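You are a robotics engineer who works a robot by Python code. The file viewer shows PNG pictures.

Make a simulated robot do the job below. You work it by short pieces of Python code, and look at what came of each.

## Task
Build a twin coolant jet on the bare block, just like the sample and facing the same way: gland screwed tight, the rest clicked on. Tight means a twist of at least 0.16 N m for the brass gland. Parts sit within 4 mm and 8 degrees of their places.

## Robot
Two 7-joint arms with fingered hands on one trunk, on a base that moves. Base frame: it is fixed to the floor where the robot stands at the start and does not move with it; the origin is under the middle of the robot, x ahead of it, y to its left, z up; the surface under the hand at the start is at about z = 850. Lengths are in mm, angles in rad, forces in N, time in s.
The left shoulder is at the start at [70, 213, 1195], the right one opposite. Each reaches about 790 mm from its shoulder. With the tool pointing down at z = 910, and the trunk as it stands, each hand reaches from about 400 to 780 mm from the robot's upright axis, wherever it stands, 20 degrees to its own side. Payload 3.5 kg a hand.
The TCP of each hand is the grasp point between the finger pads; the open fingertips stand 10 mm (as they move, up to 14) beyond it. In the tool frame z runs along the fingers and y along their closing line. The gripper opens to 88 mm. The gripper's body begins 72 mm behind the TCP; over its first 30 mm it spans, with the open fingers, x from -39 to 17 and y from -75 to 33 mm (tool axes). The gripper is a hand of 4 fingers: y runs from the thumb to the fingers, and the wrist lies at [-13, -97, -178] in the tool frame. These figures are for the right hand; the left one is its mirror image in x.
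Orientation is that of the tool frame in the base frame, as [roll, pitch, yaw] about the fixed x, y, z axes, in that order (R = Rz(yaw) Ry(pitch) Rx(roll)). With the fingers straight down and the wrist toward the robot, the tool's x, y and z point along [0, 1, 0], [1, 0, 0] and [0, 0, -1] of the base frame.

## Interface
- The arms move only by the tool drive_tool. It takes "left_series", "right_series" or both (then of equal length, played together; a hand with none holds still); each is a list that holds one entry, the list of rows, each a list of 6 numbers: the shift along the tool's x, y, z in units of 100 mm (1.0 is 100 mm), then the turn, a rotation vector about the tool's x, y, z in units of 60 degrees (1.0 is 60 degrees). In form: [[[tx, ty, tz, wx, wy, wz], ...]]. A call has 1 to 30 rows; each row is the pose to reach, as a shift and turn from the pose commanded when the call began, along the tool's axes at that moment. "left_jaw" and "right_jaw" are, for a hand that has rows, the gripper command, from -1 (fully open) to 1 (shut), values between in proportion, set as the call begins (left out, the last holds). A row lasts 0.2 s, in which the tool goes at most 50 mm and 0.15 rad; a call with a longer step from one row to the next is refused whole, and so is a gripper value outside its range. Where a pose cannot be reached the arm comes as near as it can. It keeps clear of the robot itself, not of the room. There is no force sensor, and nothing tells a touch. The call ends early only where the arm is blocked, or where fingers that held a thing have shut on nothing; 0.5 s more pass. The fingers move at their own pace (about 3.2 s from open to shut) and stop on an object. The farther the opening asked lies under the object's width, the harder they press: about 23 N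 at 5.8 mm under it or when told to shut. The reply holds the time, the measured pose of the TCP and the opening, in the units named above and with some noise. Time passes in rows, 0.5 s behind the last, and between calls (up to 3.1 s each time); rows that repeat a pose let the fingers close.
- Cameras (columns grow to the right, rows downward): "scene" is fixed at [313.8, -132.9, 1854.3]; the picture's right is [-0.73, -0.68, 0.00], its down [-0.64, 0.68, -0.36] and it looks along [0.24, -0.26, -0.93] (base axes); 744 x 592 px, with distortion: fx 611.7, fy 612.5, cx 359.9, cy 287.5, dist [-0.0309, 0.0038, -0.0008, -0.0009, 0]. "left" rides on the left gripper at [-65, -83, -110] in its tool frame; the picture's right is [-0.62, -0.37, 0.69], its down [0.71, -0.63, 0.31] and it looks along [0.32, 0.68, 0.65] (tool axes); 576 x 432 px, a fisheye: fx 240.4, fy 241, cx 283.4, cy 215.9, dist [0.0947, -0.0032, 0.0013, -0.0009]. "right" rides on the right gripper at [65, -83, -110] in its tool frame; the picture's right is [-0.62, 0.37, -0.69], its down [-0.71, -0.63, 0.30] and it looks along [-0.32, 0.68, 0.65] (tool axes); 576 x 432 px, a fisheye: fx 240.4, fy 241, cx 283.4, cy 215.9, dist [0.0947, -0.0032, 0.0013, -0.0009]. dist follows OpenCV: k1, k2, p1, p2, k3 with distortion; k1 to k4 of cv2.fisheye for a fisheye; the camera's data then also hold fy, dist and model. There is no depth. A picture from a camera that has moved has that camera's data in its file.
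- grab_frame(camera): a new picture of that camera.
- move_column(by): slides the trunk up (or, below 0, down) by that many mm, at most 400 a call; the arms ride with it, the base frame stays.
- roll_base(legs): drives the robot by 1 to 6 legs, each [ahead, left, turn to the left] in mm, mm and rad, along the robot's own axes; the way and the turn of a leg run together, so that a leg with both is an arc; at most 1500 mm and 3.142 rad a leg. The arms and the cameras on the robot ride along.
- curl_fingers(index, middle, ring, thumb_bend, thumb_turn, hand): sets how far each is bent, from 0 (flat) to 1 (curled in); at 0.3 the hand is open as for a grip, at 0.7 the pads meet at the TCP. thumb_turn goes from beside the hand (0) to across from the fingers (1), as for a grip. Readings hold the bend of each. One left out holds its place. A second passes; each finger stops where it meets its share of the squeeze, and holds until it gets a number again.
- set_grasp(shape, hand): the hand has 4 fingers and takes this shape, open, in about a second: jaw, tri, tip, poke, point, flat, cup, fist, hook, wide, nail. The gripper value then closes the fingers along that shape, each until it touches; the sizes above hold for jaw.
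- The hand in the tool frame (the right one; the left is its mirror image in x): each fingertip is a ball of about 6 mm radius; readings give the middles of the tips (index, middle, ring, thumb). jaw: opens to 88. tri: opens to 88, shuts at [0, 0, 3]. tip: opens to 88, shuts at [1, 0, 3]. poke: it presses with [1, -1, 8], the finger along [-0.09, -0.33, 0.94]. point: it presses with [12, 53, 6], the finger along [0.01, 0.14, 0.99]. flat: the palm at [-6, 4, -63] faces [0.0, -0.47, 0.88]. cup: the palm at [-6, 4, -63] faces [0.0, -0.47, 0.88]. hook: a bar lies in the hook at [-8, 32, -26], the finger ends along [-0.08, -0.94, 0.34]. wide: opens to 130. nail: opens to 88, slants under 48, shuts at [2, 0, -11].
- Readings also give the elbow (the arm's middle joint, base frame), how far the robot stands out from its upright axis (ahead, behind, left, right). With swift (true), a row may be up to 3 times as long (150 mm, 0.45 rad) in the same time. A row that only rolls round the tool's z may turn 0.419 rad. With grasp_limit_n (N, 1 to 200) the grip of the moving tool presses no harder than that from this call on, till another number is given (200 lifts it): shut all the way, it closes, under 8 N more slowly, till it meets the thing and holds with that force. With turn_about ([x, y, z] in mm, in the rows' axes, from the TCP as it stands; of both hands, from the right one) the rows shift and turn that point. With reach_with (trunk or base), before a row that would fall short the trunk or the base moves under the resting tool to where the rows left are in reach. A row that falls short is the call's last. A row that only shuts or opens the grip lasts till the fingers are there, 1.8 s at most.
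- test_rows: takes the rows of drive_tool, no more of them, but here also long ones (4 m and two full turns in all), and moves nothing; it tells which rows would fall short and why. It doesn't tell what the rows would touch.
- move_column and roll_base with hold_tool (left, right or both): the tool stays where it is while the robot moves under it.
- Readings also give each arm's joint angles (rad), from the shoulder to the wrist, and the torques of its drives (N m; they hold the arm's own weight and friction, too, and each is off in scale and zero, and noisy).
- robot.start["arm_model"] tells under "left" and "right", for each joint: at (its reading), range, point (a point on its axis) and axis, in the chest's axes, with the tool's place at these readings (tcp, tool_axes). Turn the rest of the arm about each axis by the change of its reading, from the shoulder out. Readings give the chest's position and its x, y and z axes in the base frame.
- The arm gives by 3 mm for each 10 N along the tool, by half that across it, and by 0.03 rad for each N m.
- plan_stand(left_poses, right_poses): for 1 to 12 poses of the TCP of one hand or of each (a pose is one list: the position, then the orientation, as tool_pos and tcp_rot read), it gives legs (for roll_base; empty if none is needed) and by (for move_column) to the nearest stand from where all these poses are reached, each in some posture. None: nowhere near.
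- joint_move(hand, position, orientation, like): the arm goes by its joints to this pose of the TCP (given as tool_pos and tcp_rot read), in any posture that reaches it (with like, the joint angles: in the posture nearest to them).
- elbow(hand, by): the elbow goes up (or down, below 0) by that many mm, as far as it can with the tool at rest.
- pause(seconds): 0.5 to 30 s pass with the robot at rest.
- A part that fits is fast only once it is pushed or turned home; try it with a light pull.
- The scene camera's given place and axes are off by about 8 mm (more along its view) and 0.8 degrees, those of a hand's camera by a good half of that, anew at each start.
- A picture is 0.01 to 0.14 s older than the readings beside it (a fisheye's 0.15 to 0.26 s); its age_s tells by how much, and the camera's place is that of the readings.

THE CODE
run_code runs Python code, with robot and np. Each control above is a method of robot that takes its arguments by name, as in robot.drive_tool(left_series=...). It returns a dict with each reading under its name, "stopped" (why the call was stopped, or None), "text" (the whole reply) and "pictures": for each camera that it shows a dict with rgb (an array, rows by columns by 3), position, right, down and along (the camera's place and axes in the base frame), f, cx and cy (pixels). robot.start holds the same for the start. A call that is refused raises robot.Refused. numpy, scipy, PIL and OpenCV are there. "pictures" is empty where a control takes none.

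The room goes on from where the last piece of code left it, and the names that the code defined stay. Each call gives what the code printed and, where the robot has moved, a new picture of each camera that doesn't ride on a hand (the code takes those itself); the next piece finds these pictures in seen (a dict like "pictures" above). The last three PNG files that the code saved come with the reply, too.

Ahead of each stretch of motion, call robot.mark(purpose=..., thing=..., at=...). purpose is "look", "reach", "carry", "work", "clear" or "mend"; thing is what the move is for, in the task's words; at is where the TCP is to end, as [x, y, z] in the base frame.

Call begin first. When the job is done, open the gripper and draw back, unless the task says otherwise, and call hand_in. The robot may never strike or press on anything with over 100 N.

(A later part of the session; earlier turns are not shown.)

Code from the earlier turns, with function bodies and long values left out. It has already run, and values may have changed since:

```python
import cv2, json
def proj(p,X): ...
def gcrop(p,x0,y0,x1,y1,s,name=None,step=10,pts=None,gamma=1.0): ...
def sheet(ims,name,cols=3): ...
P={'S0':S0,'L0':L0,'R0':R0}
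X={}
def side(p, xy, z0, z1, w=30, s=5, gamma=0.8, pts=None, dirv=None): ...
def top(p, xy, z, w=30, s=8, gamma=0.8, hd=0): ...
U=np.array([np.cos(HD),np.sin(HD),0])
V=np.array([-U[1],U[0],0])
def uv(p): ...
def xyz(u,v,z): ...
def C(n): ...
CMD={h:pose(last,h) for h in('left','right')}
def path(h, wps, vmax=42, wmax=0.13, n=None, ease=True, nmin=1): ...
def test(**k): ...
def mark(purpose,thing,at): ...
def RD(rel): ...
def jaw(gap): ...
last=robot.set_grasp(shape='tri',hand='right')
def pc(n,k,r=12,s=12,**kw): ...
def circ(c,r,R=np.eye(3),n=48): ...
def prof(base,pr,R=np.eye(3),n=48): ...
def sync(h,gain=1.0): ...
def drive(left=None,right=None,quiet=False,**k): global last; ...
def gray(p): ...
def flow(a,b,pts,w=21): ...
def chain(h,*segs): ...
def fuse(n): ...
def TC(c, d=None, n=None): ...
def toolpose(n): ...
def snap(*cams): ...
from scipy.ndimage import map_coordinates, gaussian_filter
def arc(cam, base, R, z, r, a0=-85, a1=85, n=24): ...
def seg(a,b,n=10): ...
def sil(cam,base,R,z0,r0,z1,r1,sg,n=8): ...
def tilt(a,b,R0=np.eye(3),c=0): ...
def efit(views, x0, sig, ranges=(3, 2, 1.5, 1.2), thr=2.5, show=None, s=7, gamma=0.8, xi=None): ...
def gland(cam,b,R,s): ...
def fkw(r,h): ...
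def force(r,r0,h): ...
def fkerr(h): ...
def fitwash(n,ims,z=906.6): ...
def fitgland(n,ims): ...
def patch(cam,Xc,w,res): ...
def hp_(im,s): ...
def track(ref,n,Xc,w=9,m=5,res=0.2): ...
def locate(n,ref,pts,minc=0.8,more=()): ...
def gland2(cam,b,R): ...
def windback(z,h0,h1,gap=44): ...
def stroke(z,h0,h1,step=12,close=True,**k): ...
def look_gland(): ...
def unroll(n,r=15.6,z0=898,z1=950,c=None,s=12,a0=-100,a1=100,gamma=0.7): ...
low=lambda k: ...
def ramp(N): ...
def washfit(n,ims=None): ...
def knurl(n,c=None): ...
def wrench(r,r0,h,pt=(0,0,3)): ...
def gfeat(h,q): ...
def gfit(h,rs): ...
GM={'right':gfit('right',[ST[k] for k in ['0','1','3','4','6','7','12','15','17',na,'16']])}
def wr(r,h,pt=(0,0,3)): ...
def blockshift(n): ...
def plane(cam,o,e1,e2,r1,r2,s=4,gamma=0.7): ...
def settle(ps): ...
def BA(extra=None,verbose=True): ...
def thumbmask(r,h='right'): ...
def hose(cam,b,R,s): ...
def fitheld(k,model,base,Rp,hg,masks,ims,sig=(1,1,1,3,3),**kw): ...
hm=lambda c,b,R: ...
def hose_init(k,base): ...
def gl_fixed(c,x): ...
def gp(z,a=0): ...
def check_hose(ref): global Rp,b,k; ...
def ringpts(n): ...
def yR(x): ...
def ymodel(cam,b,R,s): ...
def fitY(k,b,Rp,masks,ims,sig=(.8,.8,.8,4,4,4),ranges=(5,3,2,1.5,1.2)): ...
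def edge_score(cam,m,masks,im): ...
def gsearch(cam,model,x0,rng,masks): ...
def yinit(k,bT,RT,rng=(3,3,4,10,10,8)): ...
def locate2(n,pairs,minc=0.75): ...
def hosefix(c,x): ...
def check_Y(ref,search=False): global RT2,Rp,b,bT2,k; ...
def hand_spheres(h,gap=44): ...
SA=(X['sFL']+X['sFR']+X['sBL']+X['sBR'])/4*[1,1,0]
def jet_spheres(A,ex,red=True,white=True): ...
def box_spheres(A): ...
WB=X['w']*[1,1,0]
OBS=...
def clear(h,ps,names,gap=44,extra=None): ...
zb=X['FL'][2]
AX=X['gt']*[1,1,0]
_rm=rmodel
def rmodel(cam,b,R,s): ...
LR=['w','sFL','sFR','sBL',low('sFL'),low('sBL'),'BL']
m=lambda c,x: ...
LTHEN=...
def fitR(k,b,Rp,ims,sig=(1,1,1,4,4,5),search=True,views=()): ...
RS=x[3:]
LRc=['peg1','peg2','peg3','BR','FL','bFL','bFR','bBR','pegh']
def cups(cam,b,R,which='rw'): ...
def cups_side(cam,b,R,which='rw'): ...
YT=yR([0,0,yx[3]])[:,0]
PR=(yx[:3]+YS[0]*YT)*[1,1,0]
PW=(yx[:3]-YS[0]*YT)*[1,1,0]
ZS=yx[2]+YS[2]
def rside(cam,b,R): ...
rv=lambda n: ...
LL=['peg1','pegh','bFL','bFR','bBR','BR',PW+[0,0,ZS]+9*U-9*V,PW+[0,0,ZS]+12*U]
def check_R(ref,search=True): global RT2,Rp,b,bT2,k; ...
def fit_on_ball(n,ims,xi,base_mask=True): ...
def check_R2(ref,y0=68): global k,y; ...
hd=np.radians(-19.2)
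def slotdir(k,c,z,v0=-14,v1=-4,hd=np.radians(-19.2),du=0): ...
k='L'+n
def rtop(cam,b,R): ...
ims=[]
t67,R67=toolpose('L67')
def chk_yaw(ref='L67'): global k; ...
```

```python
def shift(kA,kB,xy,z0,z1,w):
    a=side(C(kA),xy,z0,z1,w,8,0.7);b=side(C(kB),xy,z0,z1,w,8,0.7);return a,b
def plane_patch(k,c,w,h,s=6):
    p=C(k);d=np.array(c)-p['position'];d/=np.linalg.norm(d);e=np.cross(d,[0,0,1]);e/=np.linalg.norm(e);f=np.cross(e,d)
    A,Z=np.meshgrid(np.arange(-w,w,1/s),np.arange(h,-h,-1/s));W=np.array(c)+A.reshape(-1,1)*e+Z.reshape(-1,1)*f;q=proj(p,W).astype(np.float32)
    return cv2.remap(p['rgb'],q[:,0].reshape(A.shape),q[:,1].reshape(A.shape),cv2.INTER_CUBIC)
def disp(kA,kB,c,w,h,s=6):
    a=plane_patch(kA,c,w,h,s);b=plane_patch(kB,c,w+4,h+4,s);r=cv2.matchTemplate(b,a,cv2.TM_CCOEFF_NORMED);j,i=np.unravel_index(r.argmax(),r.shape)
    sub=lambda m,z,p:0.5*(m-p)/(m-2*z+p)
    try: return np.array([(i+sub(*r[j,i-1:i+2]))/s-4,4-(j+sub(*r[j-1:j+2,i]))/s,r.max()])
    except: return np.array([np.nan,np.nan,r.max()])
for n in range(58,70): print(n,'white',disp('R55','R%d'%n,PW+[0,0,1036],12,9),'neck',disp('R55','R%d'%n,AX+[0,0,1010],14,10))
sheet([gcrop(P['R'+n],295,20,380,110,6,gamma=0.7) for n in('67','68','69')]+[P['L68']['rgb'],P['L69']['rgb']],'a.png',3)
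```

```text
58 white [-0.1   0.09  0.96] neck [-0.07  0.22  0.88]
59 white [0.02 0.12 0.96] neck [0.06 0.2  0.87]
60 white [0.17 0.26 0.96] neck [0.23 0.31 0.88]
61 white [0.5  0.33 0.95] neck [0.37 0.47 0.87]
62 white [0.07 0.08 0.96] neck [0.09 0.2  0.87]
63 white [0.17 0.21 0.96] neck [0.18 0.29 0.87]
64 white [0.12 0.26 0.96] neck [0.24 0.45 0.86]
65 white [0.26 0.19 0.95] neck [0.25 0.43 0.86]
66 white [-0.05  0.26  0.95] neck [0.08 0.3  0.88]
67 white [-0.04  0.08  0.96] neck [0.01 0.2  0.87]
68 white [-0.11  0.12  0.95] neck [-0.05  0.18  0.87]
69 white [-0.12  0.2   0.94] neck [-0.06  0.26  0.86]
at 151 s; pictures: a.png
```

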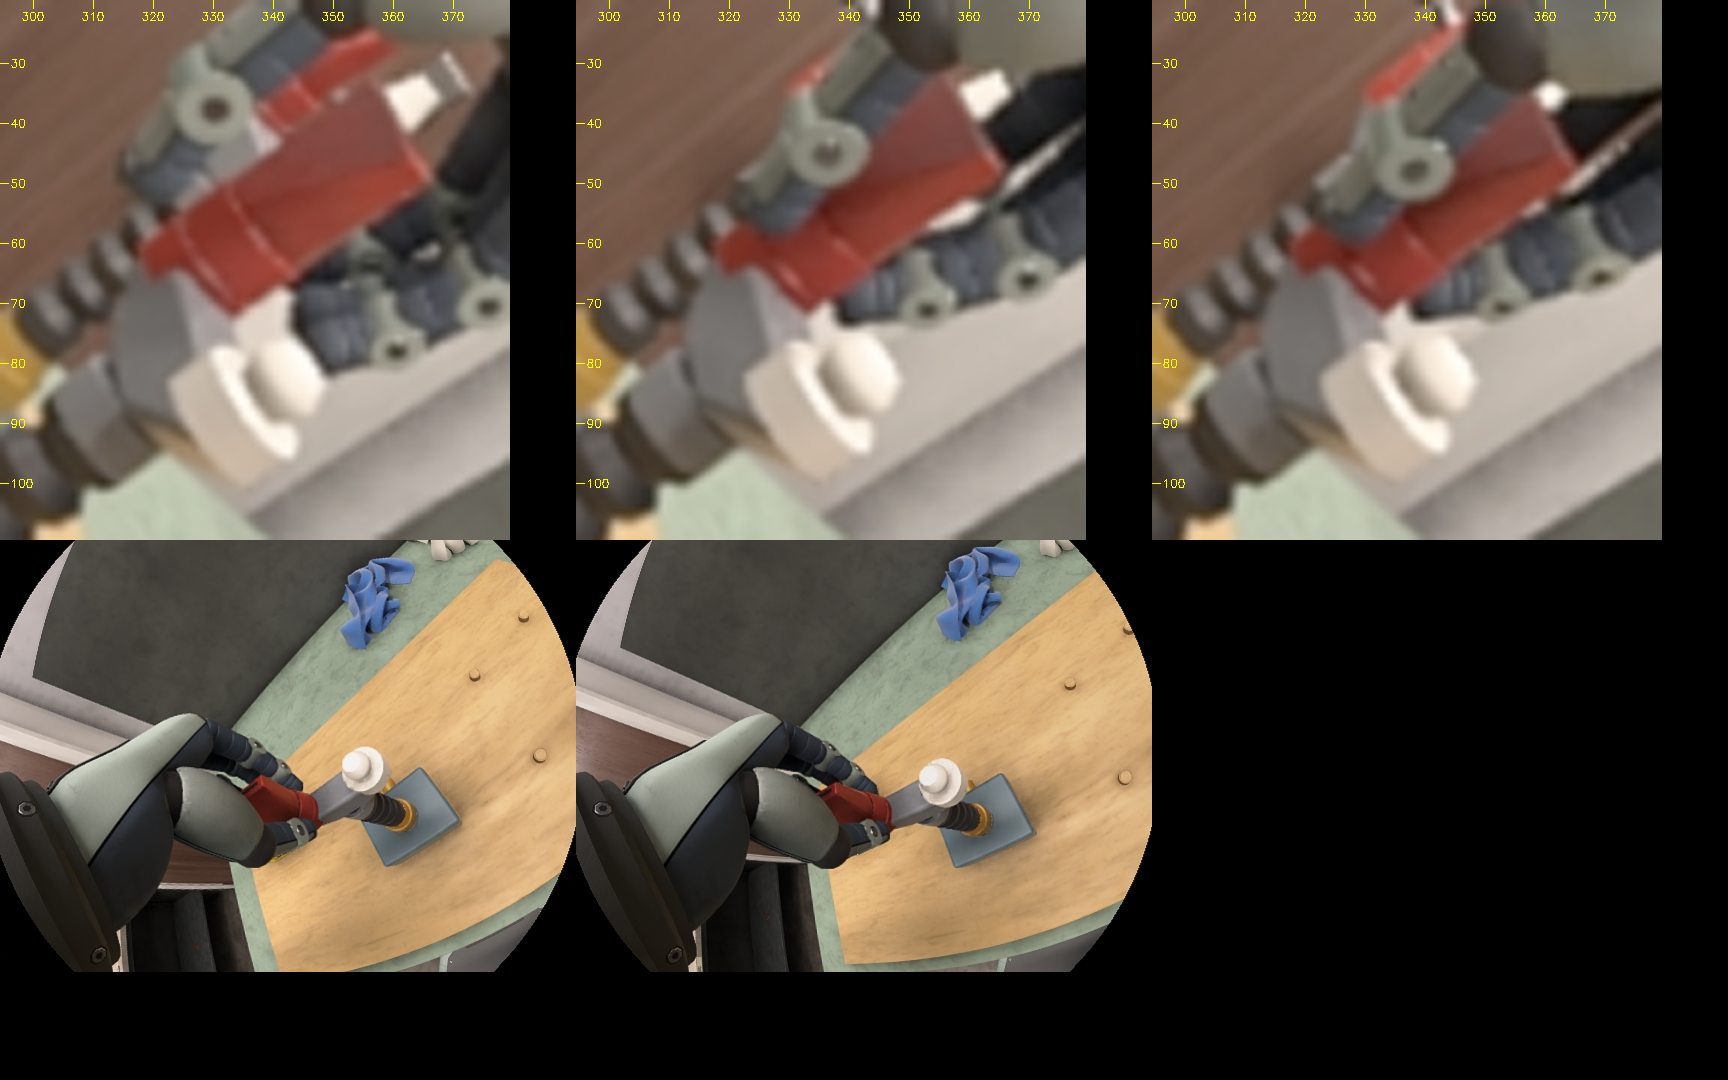

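```python
n=snap('left','right');locate2('L'+n,[('L68',LL)]);locate2('R'+n,[('R55',LRc)])
print(X['rA'],X['rB'])
cR=(X['rA']+X['rB'])/2;d=X['rA']-X['rB'];h0=np.arctan2(d[1],d[0])-np.pi/2;print(np.degrees(h0))
ims=[top(C(k),cR,cR[2],26,8,0.7,h0) for k in('L55','L56','L57')]
ims+=[top(C('L'+m),PR,1087.4,26,8,0.7,np.radians(-19.2-6.5)) for m in('64','66','67','68',n)]
sheet(ims,'a.png',4)
def shear(k,c,z,v0,v1,u0=-4.3,u1=2.2,hd0=-19.2,ang=np.arange(-14,6,0.1),ch=(0,1,2),du=0):
    cam=C(k);best=[]
    from scipy.ndimage import spline_filter
    im=[spline_filter(cam['rgb'][...,i].astype(float)) for i in ch]
    h_=np.radians(hd0+np.mean(ang));u=np.array([np.cos(h_),np.sin(h_),0]);v=np.array([-u[1],u[0],0]);c0=np.array([c[0],c[1],z])+(v0+v1)/2*v+du*u
    A,B=np.meshgrid(np.arange(v0,v1,0.25)-(v0+v1)/2,np.arange(u0,u1,0.15))
    for a in ang:
        h_=np.radians(hd0+a);v2=np.array([-np.sin(h_),np.cos(h_),0]);q=proj(cam,c0+A.reshape(-1,1)*v2+B.reshape(-1,1)*u)
        g=np.stack([map_coordinates(i,[q[:,1],q[:,0]],order=3,prefilter=False).reshape(A.shape) for i in im]);g-=g.mean(1,keepdims=True)
        best.append(g.var(2).mean())
    return round(ang[np.argmin(best)],1),round(min(best),1)
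for m,dz,v1 in(('59',14,-1.5),('60',3,-3),('61',3,-5),('63',3,-4.5),('64',.5,-5),('65',0,-7.5),('66',0,-8),('67',0,-3),('68',0,-7),(n,0,-8)): print(m,shear('L'+m,PR,1087.4+dz,-13.5,v1,du=-2 if m=='63' else 0))
```

```text
snap 70
L70 ncc [0.95, 0.93, 0.92, 0.84, 0.95, 0.0, 0.91, 0.79] DP [-0.48  1.62 -0.75  0.92  0.6   1.6 ] res [0.52 0.54 0.34 0.27 0.24 0.14 0.08] tool [ 583.09 -411.55 1050.38]
R70 ncc [0.99, 0.99, 0.99, 0.97, 0.98, 0.99, 0.98, 0.99, 1.0] DP [ 1.07 -1.14 -0.77  0.02  0.08 -0.02] res [0.1  0.13 0.15 0.1  0.1  0.06 0.25 0.11 0.04] tool [ 418.79 -600.12 1008.63]
[ 805.63 -251.33  907.47] [ 768.9  -257.04  907.37]
-81.17226620738926
59 (np.float64(-1.1), np.float64(22.1))
60 (np.float64(5.9), np.float64(211.0))
61 (np.float64(-3.8), np.float64(8.9))
63 (np.float64(-1.4), np.float64(7.7))
64 (np.float64(1.4), np.float64(160.7))
65 (np.float64(-0.1), np.float64(73.6))
66 (np.float64(3.8), np.float64(125.8))
67 (np.float64(-8.2), np.float64(16.2))
68 (np.float64(-4.3), np.float64(35.2))
70 (np.float64(-8.7), np.float64(47.1))
at 151 s; pictures: a.png
```

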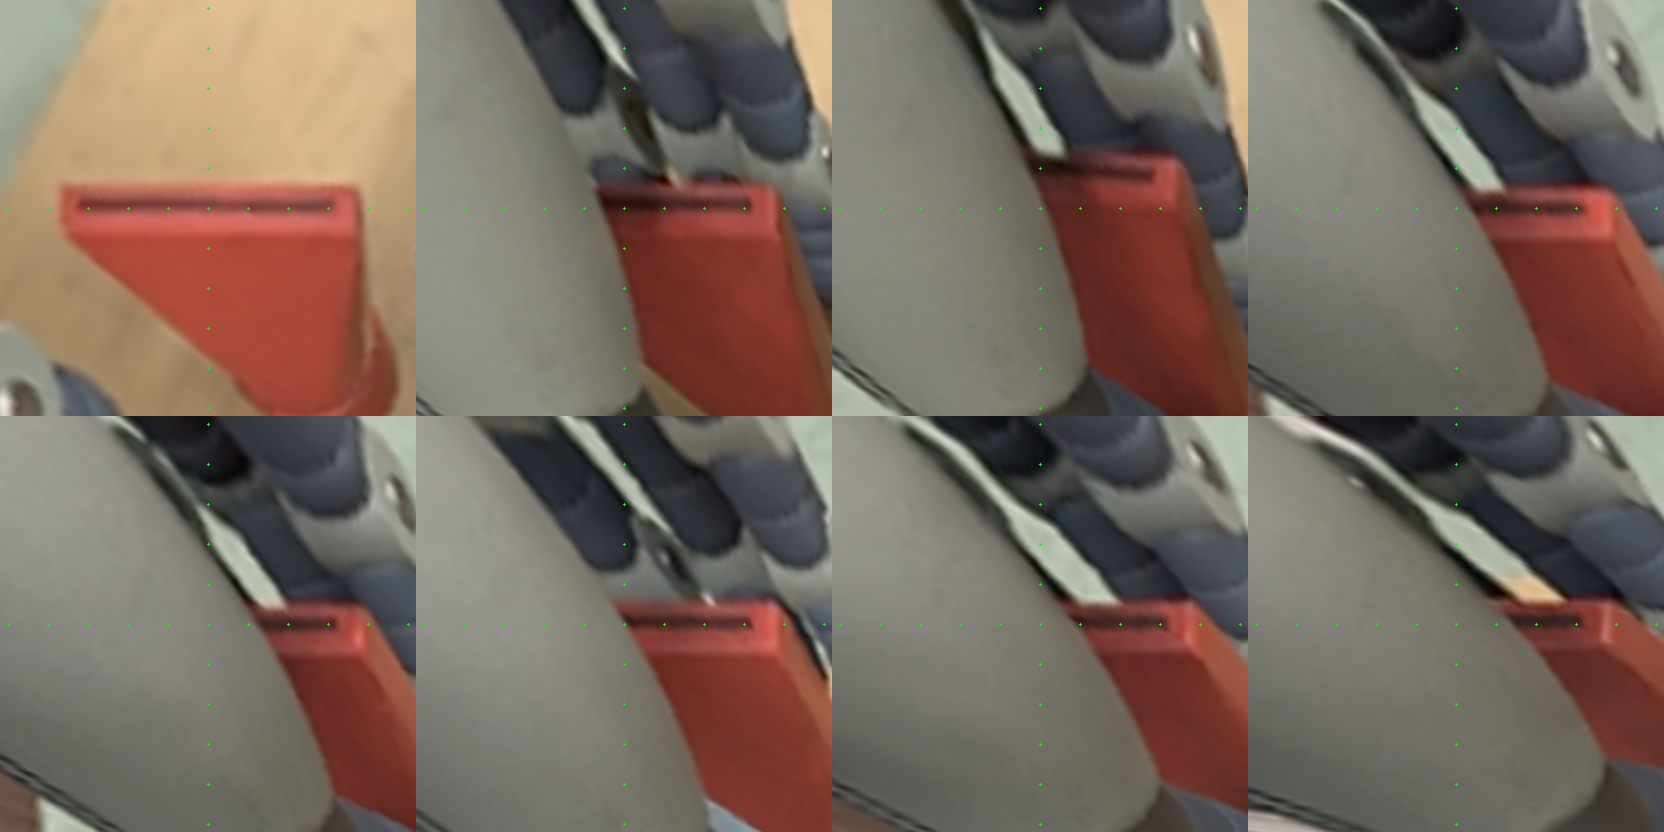

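```python
OBS['build']=jet_spheres(AX,YT,True,False)
print(uv(PR),uv(WB),uv(CMD['left'][0]))
p0=CMD['left'][0].copy()
o1=[gp(ZS,a) for a in(12,8,5,3,2)]
sv=CMD['left'];CMD['left']=o1[-1]
up=path('left',[(o1[-1][0]+[0,0,30],RD(3)),(o1[-1][0]+[0,0,58]+2*V,RD(3)),(o1[-1][0]+[0,0,68]+45*V,RD(3))],vmax=28)
print(len(up),clear('left',up,['build','sample'],44));print([ (uv(p)[:2],round(p[2])) for p,R in up])
CMD['left']=sv
print(test(left=o1+up))
```

```text
[ 682.76 -192.67    0.  ] [773.21  32.46   0.  ] [ 683.88 -195.46 1050.41]
5 {'build': (np.float64(6.0), 0, [-0.0, -28.0, 2.0, 9.0]), 'sample': (np.float64(81.2), 4, [23.0, 28.0, 3.0, 8.0])}
[(array([ 683.23, -195.64]), 1062), (array([ 683.23, -195.53]), 1087), (array([ 683.23, -191.03]), 1111), (array([ 683.23, -167.89]), 1118), (array([ 683.23, -150.64]), 1118)]
every row is in reach
left fingertips at the last pose, as now bent (base frame): [[606.0, -371.0, 1114.0], [613.0, -360.0, 1113.0], [609.0, -346.0, 1116.0], [581.0, -357.0, 1115.0]]
at 151 s; pictures: scene
```

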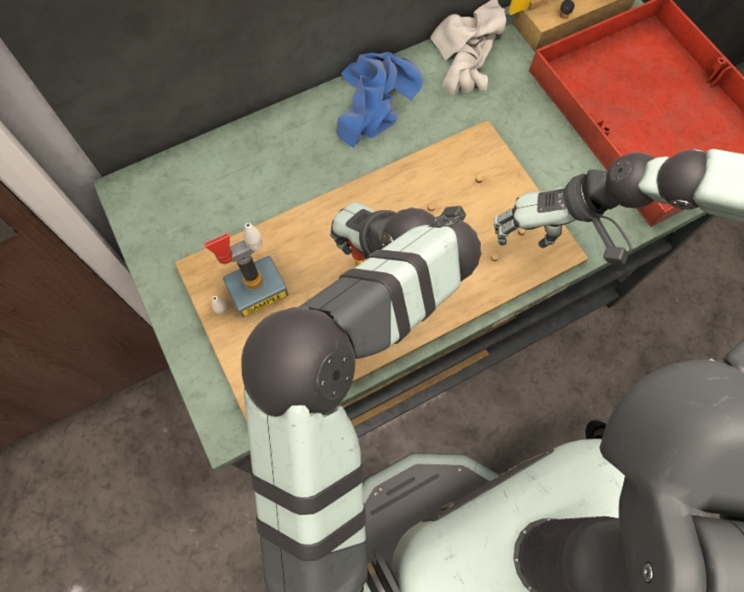

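```python
mark('clear','red flat nozzle',up[-1][0])
drive(left=[gp(ZS,a) for a in(12,8,5,3,2,2)]+settle(up),left_jaw=jaw(42))
n=snap('left','right','scene');k='L'+n
locate2(k,[('L58',LL)]);locate2('R'+n,[('R55',LRc)])
print(np.array(slotdir(k,PR,1087.4,-13,13,hd=np.radians(-19.2-6.5))),shear(k,PR,1087.4,-13,13,ang=np.arange(-11,-2,0.1)))
sheet([P[k]['rgb'],top(C(k),PR,1087.4,30,8,0.7,np.radians(-19.2-6.5)),top(C(k),AX,ZS,40,6,0.7,hd),top(C(k),AX,900,60,4,0.7,hd),gcrop(P['R'+n],295,20,380,110,6,gamma=0.7)],'a.png',3)
```

```text
left t 153.4 pos [ 595.7 -365.1 1117.4] err [-1.26 -0.23 -1.01] rot err [0.19 0.04 0.14] hd -15.9 gap 42.0 
  tips [[-5.6, 26.3, 3.5], [10.3, 26.8, 2.8], [23.6, 27.1, 1.0], [0.4, -28.9, 2.5]] bend [0.51, 0.51, 0.51, 0.5, 1.0] 
  q [2.464, 0.049, 1.08, 1.777, 1.089, -0.154, 0.169] tau [11.03, 4.1, 3.22, -3.63, 0.16, 0.42, -0.02] chest z 1195.4
   {"left joints allow a turn about the tool's z of": [3.142, -0.524]}
snap 71
L71 ncc [0.91, 0.93, 0.86, 0.76, 0.54, 0.89, 0.84, 0.7] DP [-0.95  0.91  0.16  0.06  0.2   0.03] res [0.12 0.24 0.36 0.52 0.07 0.35] tool [ 596.16 -364.52 1116.92]
R71 ncc [0.98, 0.98, 0.98, 0.95, 0.94, 0.99, 0.97, 0.98, 0.98] DP [ 0.85 -1.72 -0.35 -0.01  0.06 -0.06] res [0.08 0.29 0.2  0.21 0.12 0.07 0.44 0.21 0.05] tool [ 418.7  -599.37 1008.6 ]
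[0.11 0.24 0.05] (np.float64(-6.4), np.float64(11.0))
at 153 s; pictures: scene, a.png
```

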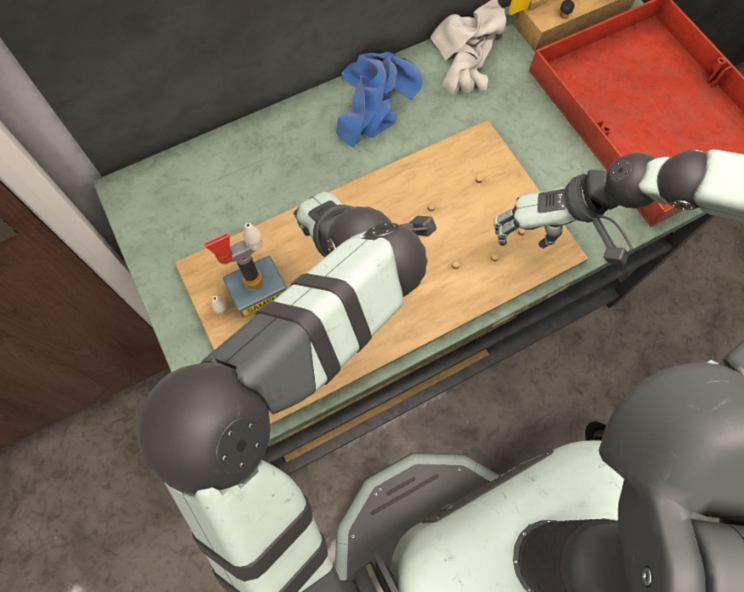

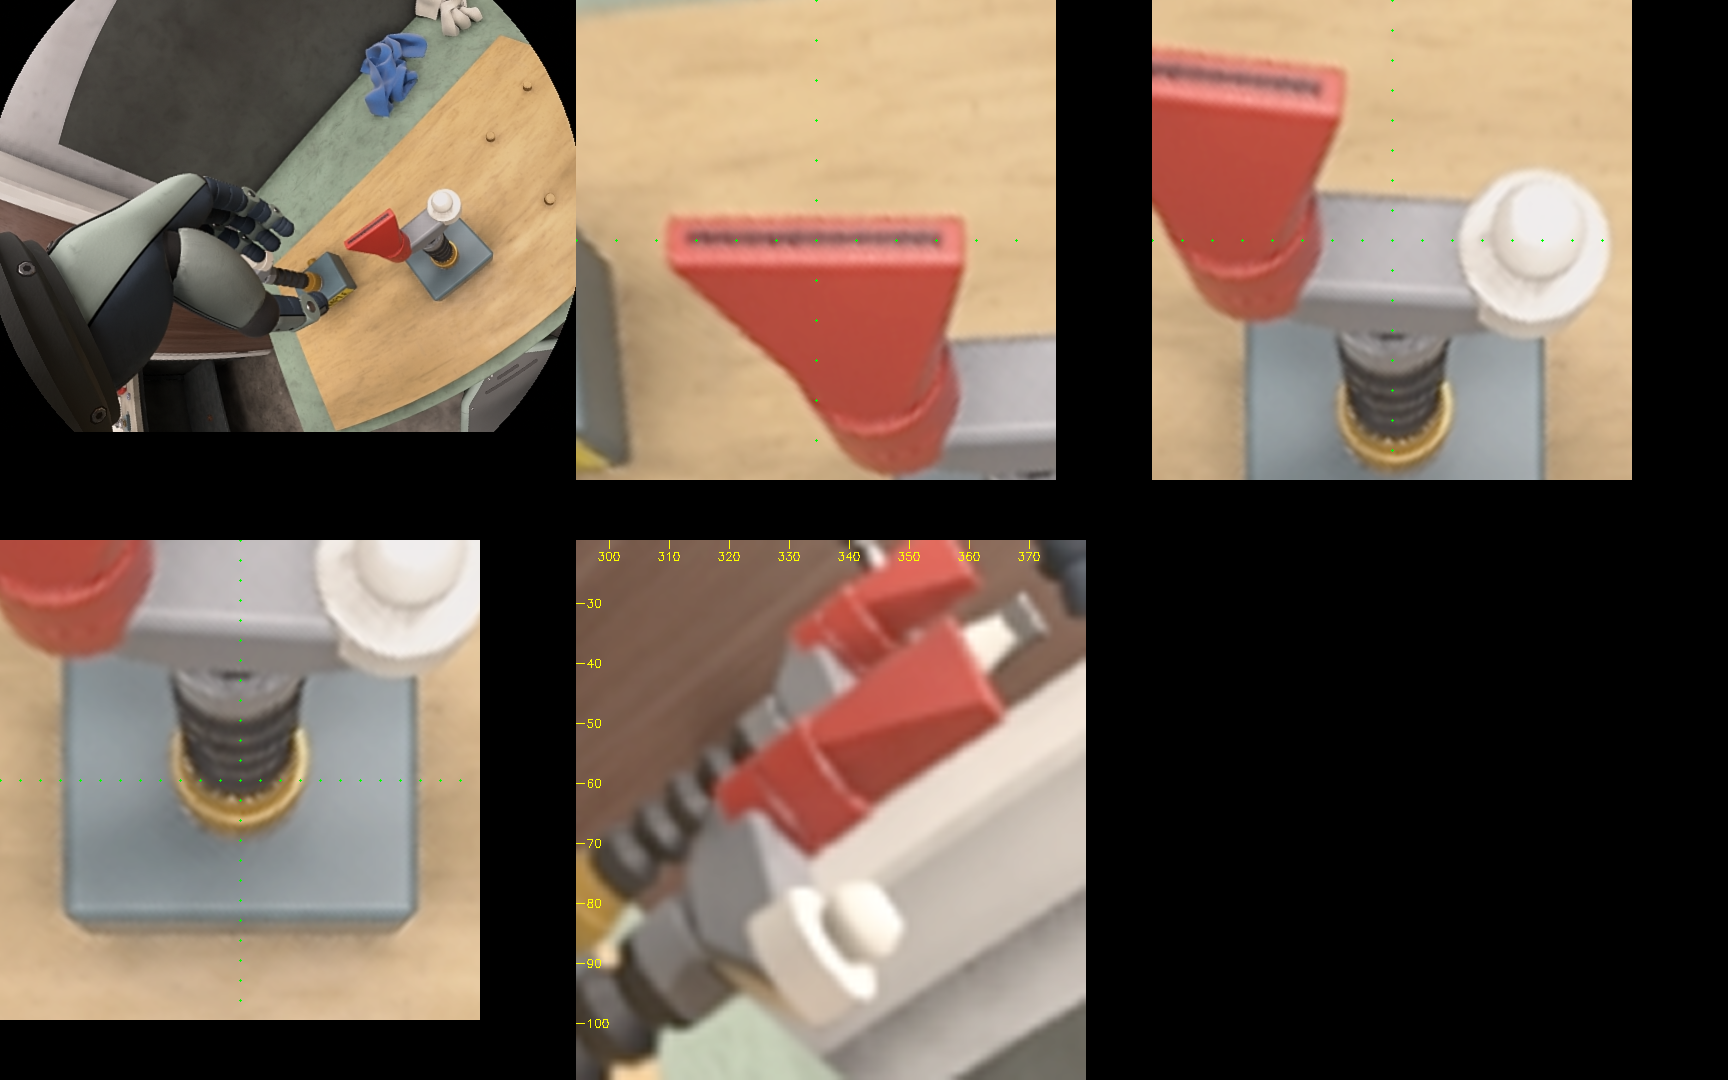

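```python
aa=np.arange(-5,5.01,0.1)
print('block front edge',shear('L71',AX,900,-38,38,-3,3,ang=aa,du=-34))
print('Y beam',shear('L71',AX,1039,-9,9,-2,2,ang=np.arange(-9,1,0.1),du=7.5),shear('L71',AX,1039,-9,9,-2,2,ang=np.arange(-9,1,0.1),du=-8.5))
print('sample block',[shear(k,SA,900,-36,20,-3,3,ang=aa,du=-34) for k in('L71','L55')])
Wh=WB+[0,0,0]
ps=path('left',[(xyz(688,-80,1105),RD(3)),(xyz(700,20,1060),RD(3)),(xyz(738,62,1000),RD(3)),(WB+22*V-6*U+[0,0,958],RD(3)),(WB+8*V+[0,0,932],RD(3))],vmax=42)
print(len(ps),clear('left',ps,['sample','sblock','white','build'],40));print([(uv(p)[:2].round().tolist(),round(p[2])) for p,R in ps]);print(test(left=ps))
Rg=RD(3);G=WB+[0,0,zb+11.4]-Rg@np.array([2.2,-0.4,0])
sv=CMD['left'];CMD['left']=ps[-1];dn=path('left',[(G+[0,0,35]+1*V,Rg),(G,Rg)],vmax=20);print(clear('left',dn,['sample','sblock','white','build'],38));CMD['left']=sv
print(test(left=ps+dn))
```

```text
block front edge (np.float64(-0.3), np.float64(6.4))
Y beam (np.float64(-2.5), np.float64(12.7)) (np.float64(-2.9), np.float64(2.9))
sample block [(np.float64(5.0), np.float64(86.4)), (np.float64(1.7), np.float64(50.3))]
10 {'sample': (np.float64(16.6), 5, [-7.0, 44.0, -33.0, 9.0]), 'sblock': (np.float64(34.3), 9, [-5.0, 26.0, 3.0, 8.0]), 'white': (np.float64(23.3), 9, [-0.0, -26.0, 2.0, 9.0]), 'build': (np.float64(35.2), 0, [-5.0, 26.0, 3.0, 8.0])}
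[([684.0, -134.0], 1116), ([686.0, -102.0], 1110), ([689.0, -62.0], 1100), ([691.0, -20.0], 1084), ([698.0, 14.0], 1065), ([713.0, 40.0], 1039), ([733.0, 60.0], 1007), ([759.0, 60.0], 974), ([770.0, 49.0], 946), ([773.0, 40.0], 932)]
every row is in reach
left fingertips at the last pose, as now bent (base frame): [[768.0, -226.0, 927.0], [772.0, -211.0, 928.0], [775.0, -199.0, 930.0], [716.0, -205.0, 929.0]]
{'sample': (np.float64(20.4), 0, [-2.0, -16.0, -98.0, 17.0]), 'sblock': (np.float64(11.8), 2, [-6.0, 30.0, -6.0, 8.0]), 'white': (np.float64(3.3), 3, [-0.0, -25.0, 2.0, 9.0]), 'build': (np.float64(111.1), 1, [-70.0, -92.0, -119.0, 26.0])}
every row is in reach
left fingertips at the last pose, as now bent (base frame): [[765.0, -235.0, 867.0], [769.0, -221.0, 868.0], [772.0, -208.0, 870.0], [713.0, -215.0, 869.0]]
at 153 s; pictures: scene
```

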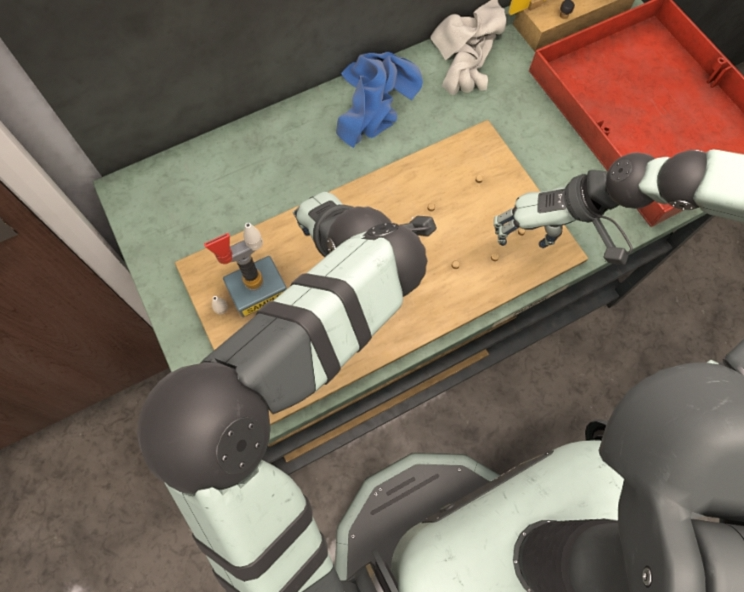

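```python
ps=path('left',[(xyz(684,-80,1105),RD(3)),(xyz(690,22,1060),RD(3)),(xyz(732,70,1002),RD(3)),(WB+24*V-6*U+[0,0,960],RD(3)),(WB+6*V+[0,0,932],RD(3))],vmax=42)
print(len(ps),clear('left',ps,['sample','sblock','white','build'],42))
mark('reach','white round nozzle',G)
drive(left=settle(ps))
n=snap('left','scene');k='L'+n
locate2(k,[('L55',LR)])
def wmodel(cam,b,R,s):
    r,hc,ht,rt=s[:4]
    return [arc(cam,b,R,0,r,-85,85,24),sil(cam,b,R,0,r,hc,r,1,4),sil(cam,b,R,0,r,hc,r,-1,4),arc(cam,b,R,ht,rt,100,260,12)]
WS=np.array([12.4,12.5,47,4.3])
q=proj(C(k),np.vstack([a for a,_ in wmodel(C(k),WB+[0,0,zb],np.eye(3),WS)]));a_=(q.min(0)-20).astype(int);b_=(q.max(0)+20).astype(int)
sheet([P[k]['rgb'],gcrop(P[k],*a_,*b_,7,pts=q)],'a.png',2)
```

```text
10 {'sample': (np.float64(21.1), 9, [-2.0, -5.0, -92.0, 17.0]), 'sblock': (np.float64(32.9), 9, [-5.0, 27.0, 3.0, 8.0]), 'white': (np.float64(23.7), 9, [-0.0, -27.0, 2.0, 9.0]), 'build': (np.float64(35.8), 0, [-5.0, 27.0, 3.0, 8.0])}
left t 155.7 pos [ 743.7 -216.1  931. ] err [ 0.09 -0.73 -1.  ] rot err [0.19 0.04 0.14] hd -15.9 gap 42.0 
  tips [[-5.6, 26.3, 3.5], [10.3, 26.8, 2.8], [23.6, 27.1, 1.0], [0.4, -28.9, 2.5]] bend [0.51, 0.51, 0.51, 0.5, 1.0] 
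  q [2.04, 0.464, 0.714, 1.693, 0.681, 0.269, -0.347] tau [14.82, -0.72, 4.89, -2.22, -0.35, 0.48, 0.1] chest z 1194.9
   {"left joints allow a turn about the tool's z of": [2.269, -1.396]}
snap 72
L72 ncc [0.79, 0.48, 0.64, 0.4, 0.0, 0.0, 0.0] DP [-1.71  2.22 -0.03 -0.05 -0.05  0.02] res [0.09] tool [ 743.43 -213.69  932.69]
at 156 s; pictures: scene, a.png
```

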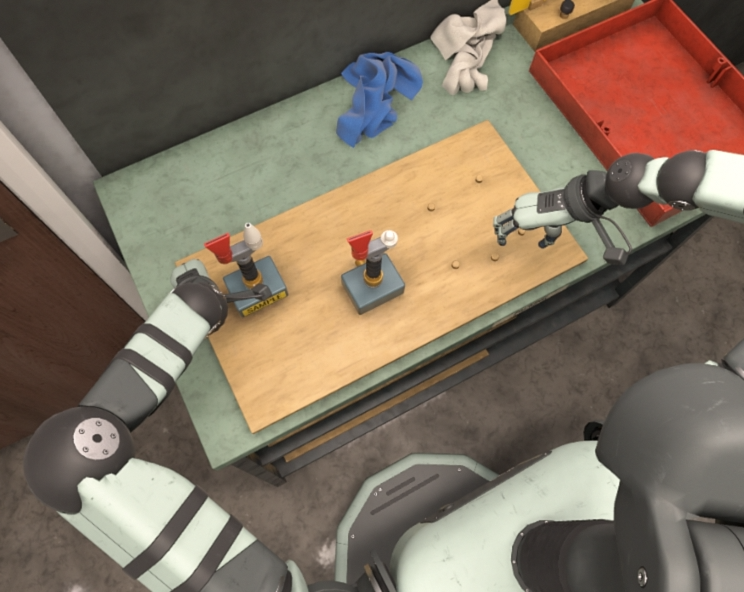

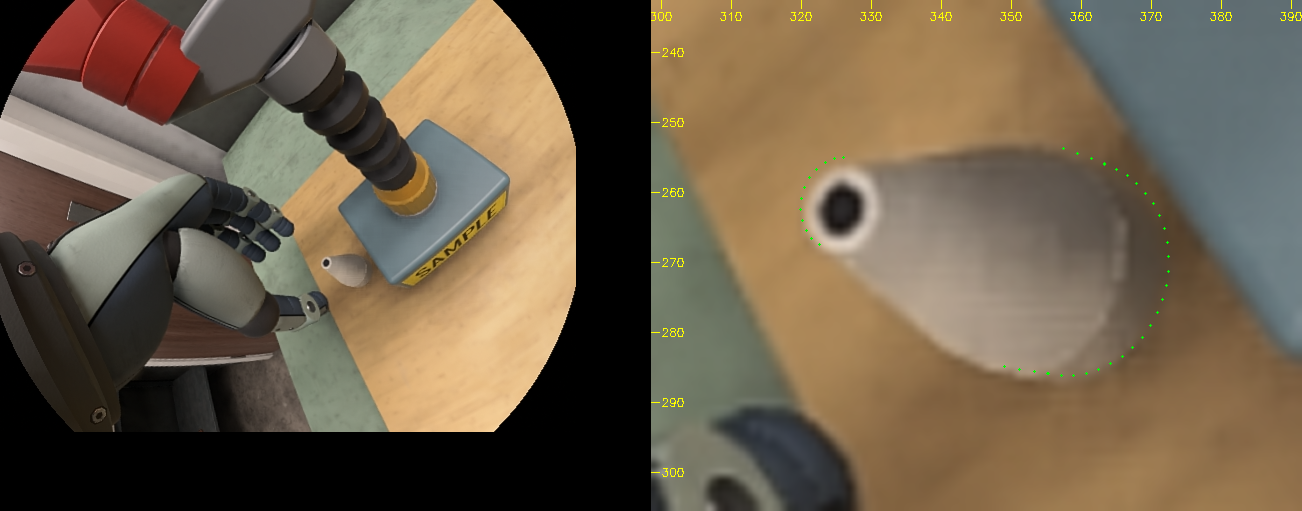

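```python
def wmodel(cam,b,R,s):
    r,hc,ht,rt,hm,rm,ri=s
    o=[arc(cam,b,R,0,r,-85,85,24)]
    for sg in(1,-1): o+=[sil(cam,b,R,0,r,hc,r,sg,4),sil(cam,b,R,hc+2,r-0.6,hm,rm,sg,4),sil(cam,b,R,hm,rm,ht,rt,sg,10)]
    return o+[arc(cam,b,R,ht,rt,0,345,20),arc(cam,b,R,ht,ri,0,340,16)]
ims=[]
y=efit([(C(k),lambda c,x:wmodel(c,np.array([x[0],x[1],zb]),np.eye(3),[12.4,12.5,*x[2:]]),[])],[*WB[:2],47,4.0,26,9.8,2.4],[2,2,1,1,4,1.5,1],show=ims,ranges=(2,1.5,1.2),thr=1.5,s=8)
WS=np.array([12.4,12.5,*y[2:]]);t,R=toolpose(k);print('rel',np.array([*y[:2],zb])-t)
sheet(ims+[side(C(k),y[:2],855,915,25,8)],'a.png',2)
```

```text
fit [ 741.8  -220.3    46.5     3.34   25.19    9.7     2.39] 
 sd [0.18 0.1  0.33 0.12 2.23 0.6  0.14] rms px 0.45 n 96
rel [ -1.63  -6.61 -72.14]
at 156 s; pictures: a.png
```

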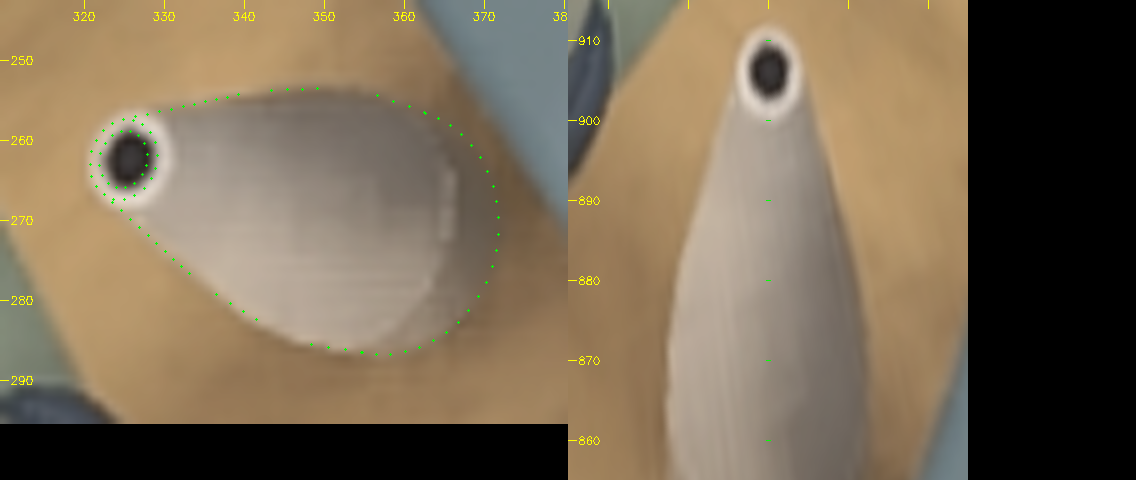

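```python
ims=[]
y=efit([(C(k),lambda c,x:wmodel(c,np.array([x[0],x[1],zb]),np.eye(3),[12.4,12.5,*x[2:]]),[])],[741.8,-220.3,45.8,4.15,25,9.8,2.3],[2,2,1,.3,4,1.5,.3],ranges=(.8,.8,.8),thr=1.5,s=8)
WS=np.array([12.4,12.5,*y[2:]])
WB=np.array([741.8,-221.1,0]);G=WB+[0,0,zb+11.4]-Rg@np.array([1.5,-0.4,0])
dn=path('left',[(G+[0,0,32]+1*V,Rg),(G,Rg)],vmax=22)
mark('reach','white round nozzle',G)
drive(left=dn)
n=snap('left');k='L'+n
LS=['sFL','sFR','sBR','sBL']
locate2(k,[('L72',LS)])
y=efit([(C(k),lambda c,x:wmodel(c,x,np.eye(3),WS),[LTHEN,thumbmask(last,'left')])],[*y[:2],zb],[2,2,1],show=ims,ranges=(2,1.2,1),thr=1.5,s=7)
t,R=toolpose(k);print('base in tool',R.T@(y-t))
sheet([P[k]['rgb']]+ims,'a.png',2)
```

```text
fit [ 741.82 -220.34   45.58    4.02   22.61   10.22    2.38] 
 sd [0.18 0.09 0.29 0.08 2.98 0.75 0.09] rms px 0.20 n 96
left t 156.7 pos [ 740.4 -222.5  872. ] err [-1.37  0.15  0.05] rot err [ 0.05 -0.05  0.14] hd -15.9 gap 41.8 
  tips [[-4.3, 26.3, 2.9], [10.3, 26.8, 2.8], [23.6, 27.1, 1.0], [0.4, -28.9, 2.5]] bend [0.51, 0.51, 0.51, 0.5, 1.0] 
  q [1.885, 0.424, 0.698, 1.62, 0.597, 0.358, -0.367] tau [13.72, -0.44, 3.78, -1.82, -0.27, 0.33, -0.01] chest z 1193.6
   {"left joints allow a turn about the tool's z of": [2.094, -1.396]}
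snap 73
L73 ncc [0.48, 0.87, 0.93, 0.6] DP [-1.86 -0.88 -1.   -0.01 -0.02 -0.07] res [0.1  0.15] tool [ 741.59 -222.33  875.22]
fit [ 742.49 -221.36  860.17] 
 sd [0.31 0.15 0.27] rms px 0.28 n 88
base in tool [ 1.16  0.59 15.04]
at 157 s; pictures: scene, a.png
```

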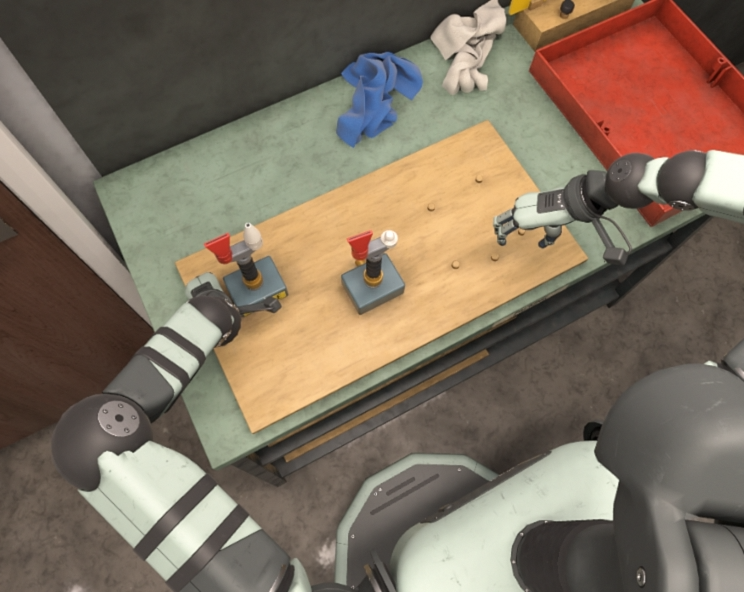

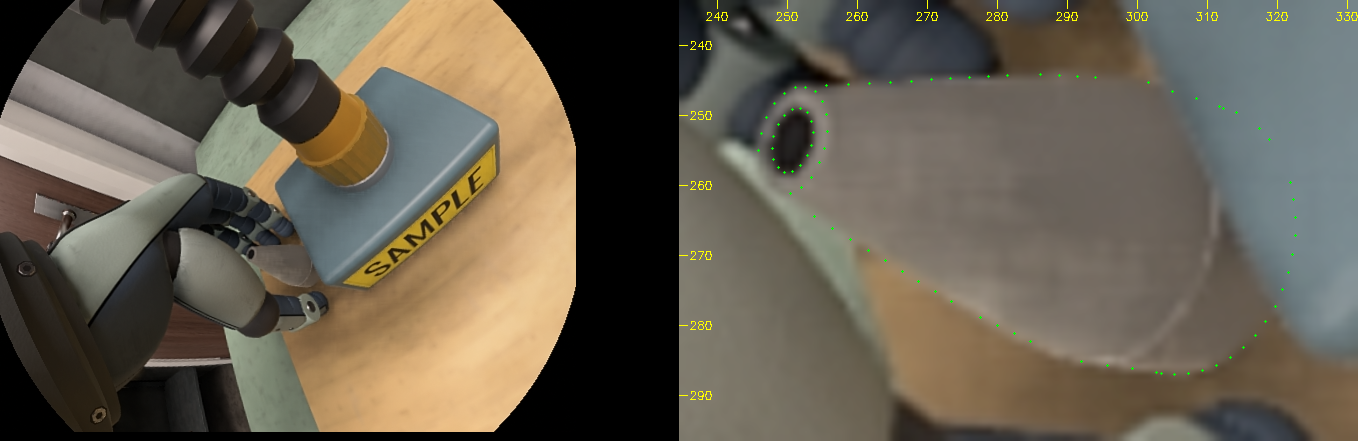

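```python
G2=G+0.7*U+[0,0,-0.4]
mark('reach','white round nozzle',G2)
drive(left=[(G2,Rg)]*7,left_jaw=1)
n=snap('left');k='L'+n
locate2(k,[('L73',LS)]);ims=[]
SBM=[(296,225),(330,225),(345,290),(322,287),(311,266),(302,246)]
wm=lambda c,b,R:wmodel(c,b,R,WS)
b,Rp,bT,RT=fitheld(k,wm,y,np.eye(3),8,[LTHEN,thumbmask(last,'left'),SBM],ims,ranges=(3,2,1.2,1),thr=1.5)
print(wr(last,'left'))
sheet([P[k]['rgb']]+ims,'a.png',2)
```

```text
left t 159.4 pos [ 741.4 -221.8  872.9] err [-1.03  1.08  1.35] rot err [ 0.16 -0.08  0.14] hd -15.9 gap 14.2 
  tips [[-6.9, 12.9, 2.3], [8.4, 13.4, 3.5], [23.0, 6.7, 0.1], [-1.0, -15.6, 2.1]] bend [0.63, 0.63, 0.7, 0.61, 1.0] 
  q [1.885, 0.424, 0.698, 1.618, 0.597, 0.356, -0.368] tau [13.46, -1.08, 4.17, -0.92, -0.25, -0.02, 0.06] chest z 1193.5
   {"left joints allow a turn about the tool's z of": [1.92, -1.396]}
snap 74
L74 ncc [0.25, 0.97, 0.95, 0.74] DP [0.39 0.54 1.56 0.01 0.   0.05] res [0.09 0.1 ] tool [ 742.22 -221.36  871.51]
fit [ 742.21 -221.01  871.1     4.63   -5.06] 
 sd [0.9  0.37 0.63 0.55 1.06] rms px 0.35 n 52
base [ 742.92 -220.36  863.16] tilt [ 4.63 -5.06] in tool [1.12 0.4  8.35] grip in tool [ 0.34 -0.1   0.41]
[-1.47 -0.17 -2.49  0.   -0.01  0.02]
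at 159 s; pictures: scene, a.png
```

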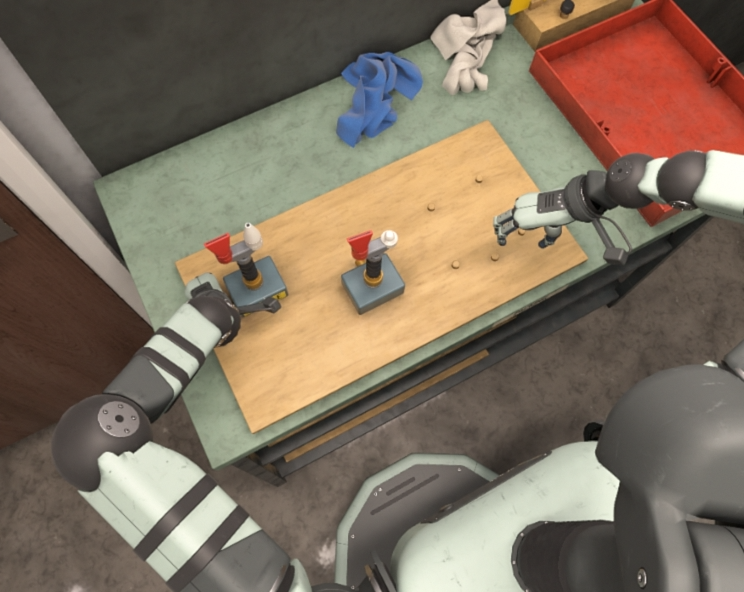

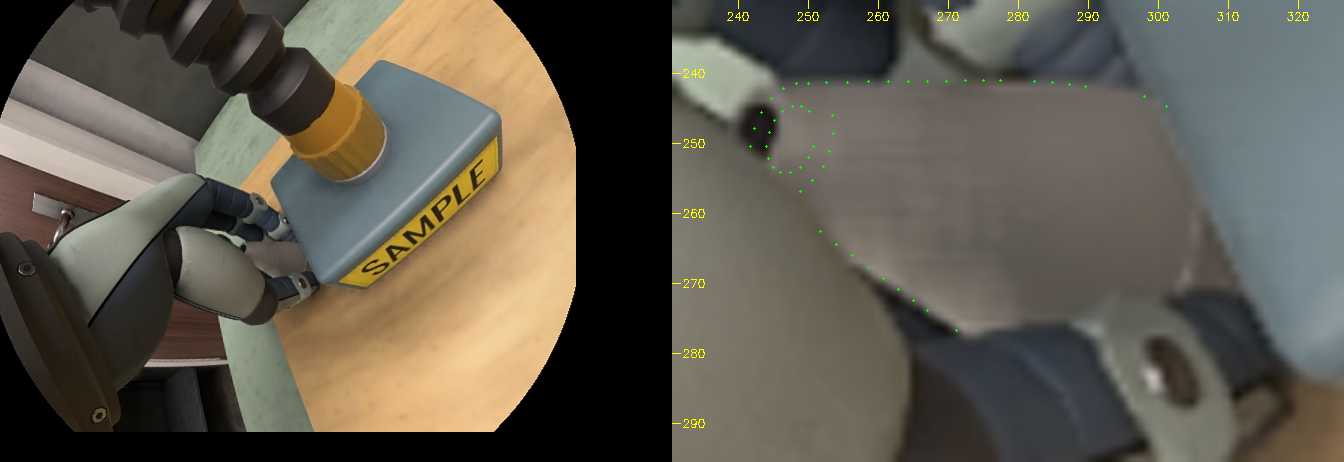

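```python
def wfit(k,masks,ims,b0=(2,0,10.5),hg=8):
    t,R=toolpose(k);mid=t+R@np.array(b0,float)+[0,0,hg]
    m=lambda c,x:wm(c,x[:3]-hg*tilt(*x[3:5])[:,2],tilt(*x[3:5]))
    xi=gsearch(C(k),m,[*mid,0,0],[2,2,2,6,6],masks)
    return fitheld(k,wm,mid-[0,0,hg],np.eye(3),hg,masks,ims,sig=(1,1,1,4,4),xi=xi,ranges=(1.2,1,1),thr=1.5)
ims=[];b,Rp,bT,RT=wfit(k,[LTHEN,thumbmask(last,'left'),SBM],ims)
sheet(ims,'a.png',1)
Rt=RD(-20);TG=PW.copy();OFF=np.zeros(3)
H=gp(1068)
wp=[(G2+[0,0,16],Rg),(G2+[0,0,50]+6*V,Rg),(WB+24*V-6*U+[0,0,962],RD(3)),(xyz(732,68,1006),RD(2)),(xyz(690,20,1070),RD(-2)),(xyz(682,-85,1116),RD(-9)),(xyz(680,-190,1122),RD(-17)),(H[0]+[0,0,36]+6*V,Rt),(H[0]+[0,0,16],Rt),H]
ps=path('left',wp,vmax=42)
hw=np.array([[2,0,3,14],[2,0,-15,10],[2,0,-32,6]],float)
print(len(ps),clear('left',ps,['sample','sblock','build'],14,hw));print([(uv(p)[:2].round().tolist(),round(p[2])) for p,R in ps]);print(test(left=ps+[gp(1034)]))
sv=CMD['left'];CMD['left']=H;print(clear('left',[gp(1055),gp(1040)],['build'],6));CMD['left']=sv
```

```text
search [ 743.71 -220.77  867.8     0.12    5.16] 26.988449096679688
fit [ 743.32 -220.9   869.28    0.28    2.05] 
 sd [0.95 0.4  0.55 0.49 1.05] rms px 0.36 n 44
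base [ 743.03 -220.86  861.29] tilt [0.28 2.05] in tool [ 0.67  0.65 10.22] grip in tool [0.74 0.94 2.23]
14 {'sample': (np.float64(21.6), 1, [-2.0, -16.0, -98.0, 17.0]), 'sblock': (np.float64(11.7), 0, [-6.0, 32.0, -24.0, 8.0]), 'build': (np.float64(8.8), 13, [2.0, 0.0, 3.0, 14.0])}
[([775.0, 31.0], 889), ([774.0, 38.0], 924), ([767.0, 57.0], 963), ([740.0, 69.0], 997), ([715.0, 56.0], 1030), ([695.0, 29.0], 1062), ([684.0, -2.0], 1085), ([682.0, -44.0], 1106), ([682.0, -87.0], 1116), ([681.0, -131.0], 1120), ([680.0, -176.0], 1122), ([679.0, -223.0], 1119), ([678.0, -241.0], 1096), ([678.0, -241.0], 1078)]
every row is in reach
left fingertips at the last pose, as now bent (base frame): [[569.0, -463.0, 1040.0], [579.0, -451.0, 1039.0], [583.0, -436.0, 1043.0], [551.0, -441.0, 1041.0]]
{'build': (np.float64(-9.1), 1, [-0.0, -9.0, 2.0, 9.0])}
at 159 s; pictures: scene, a.png
```

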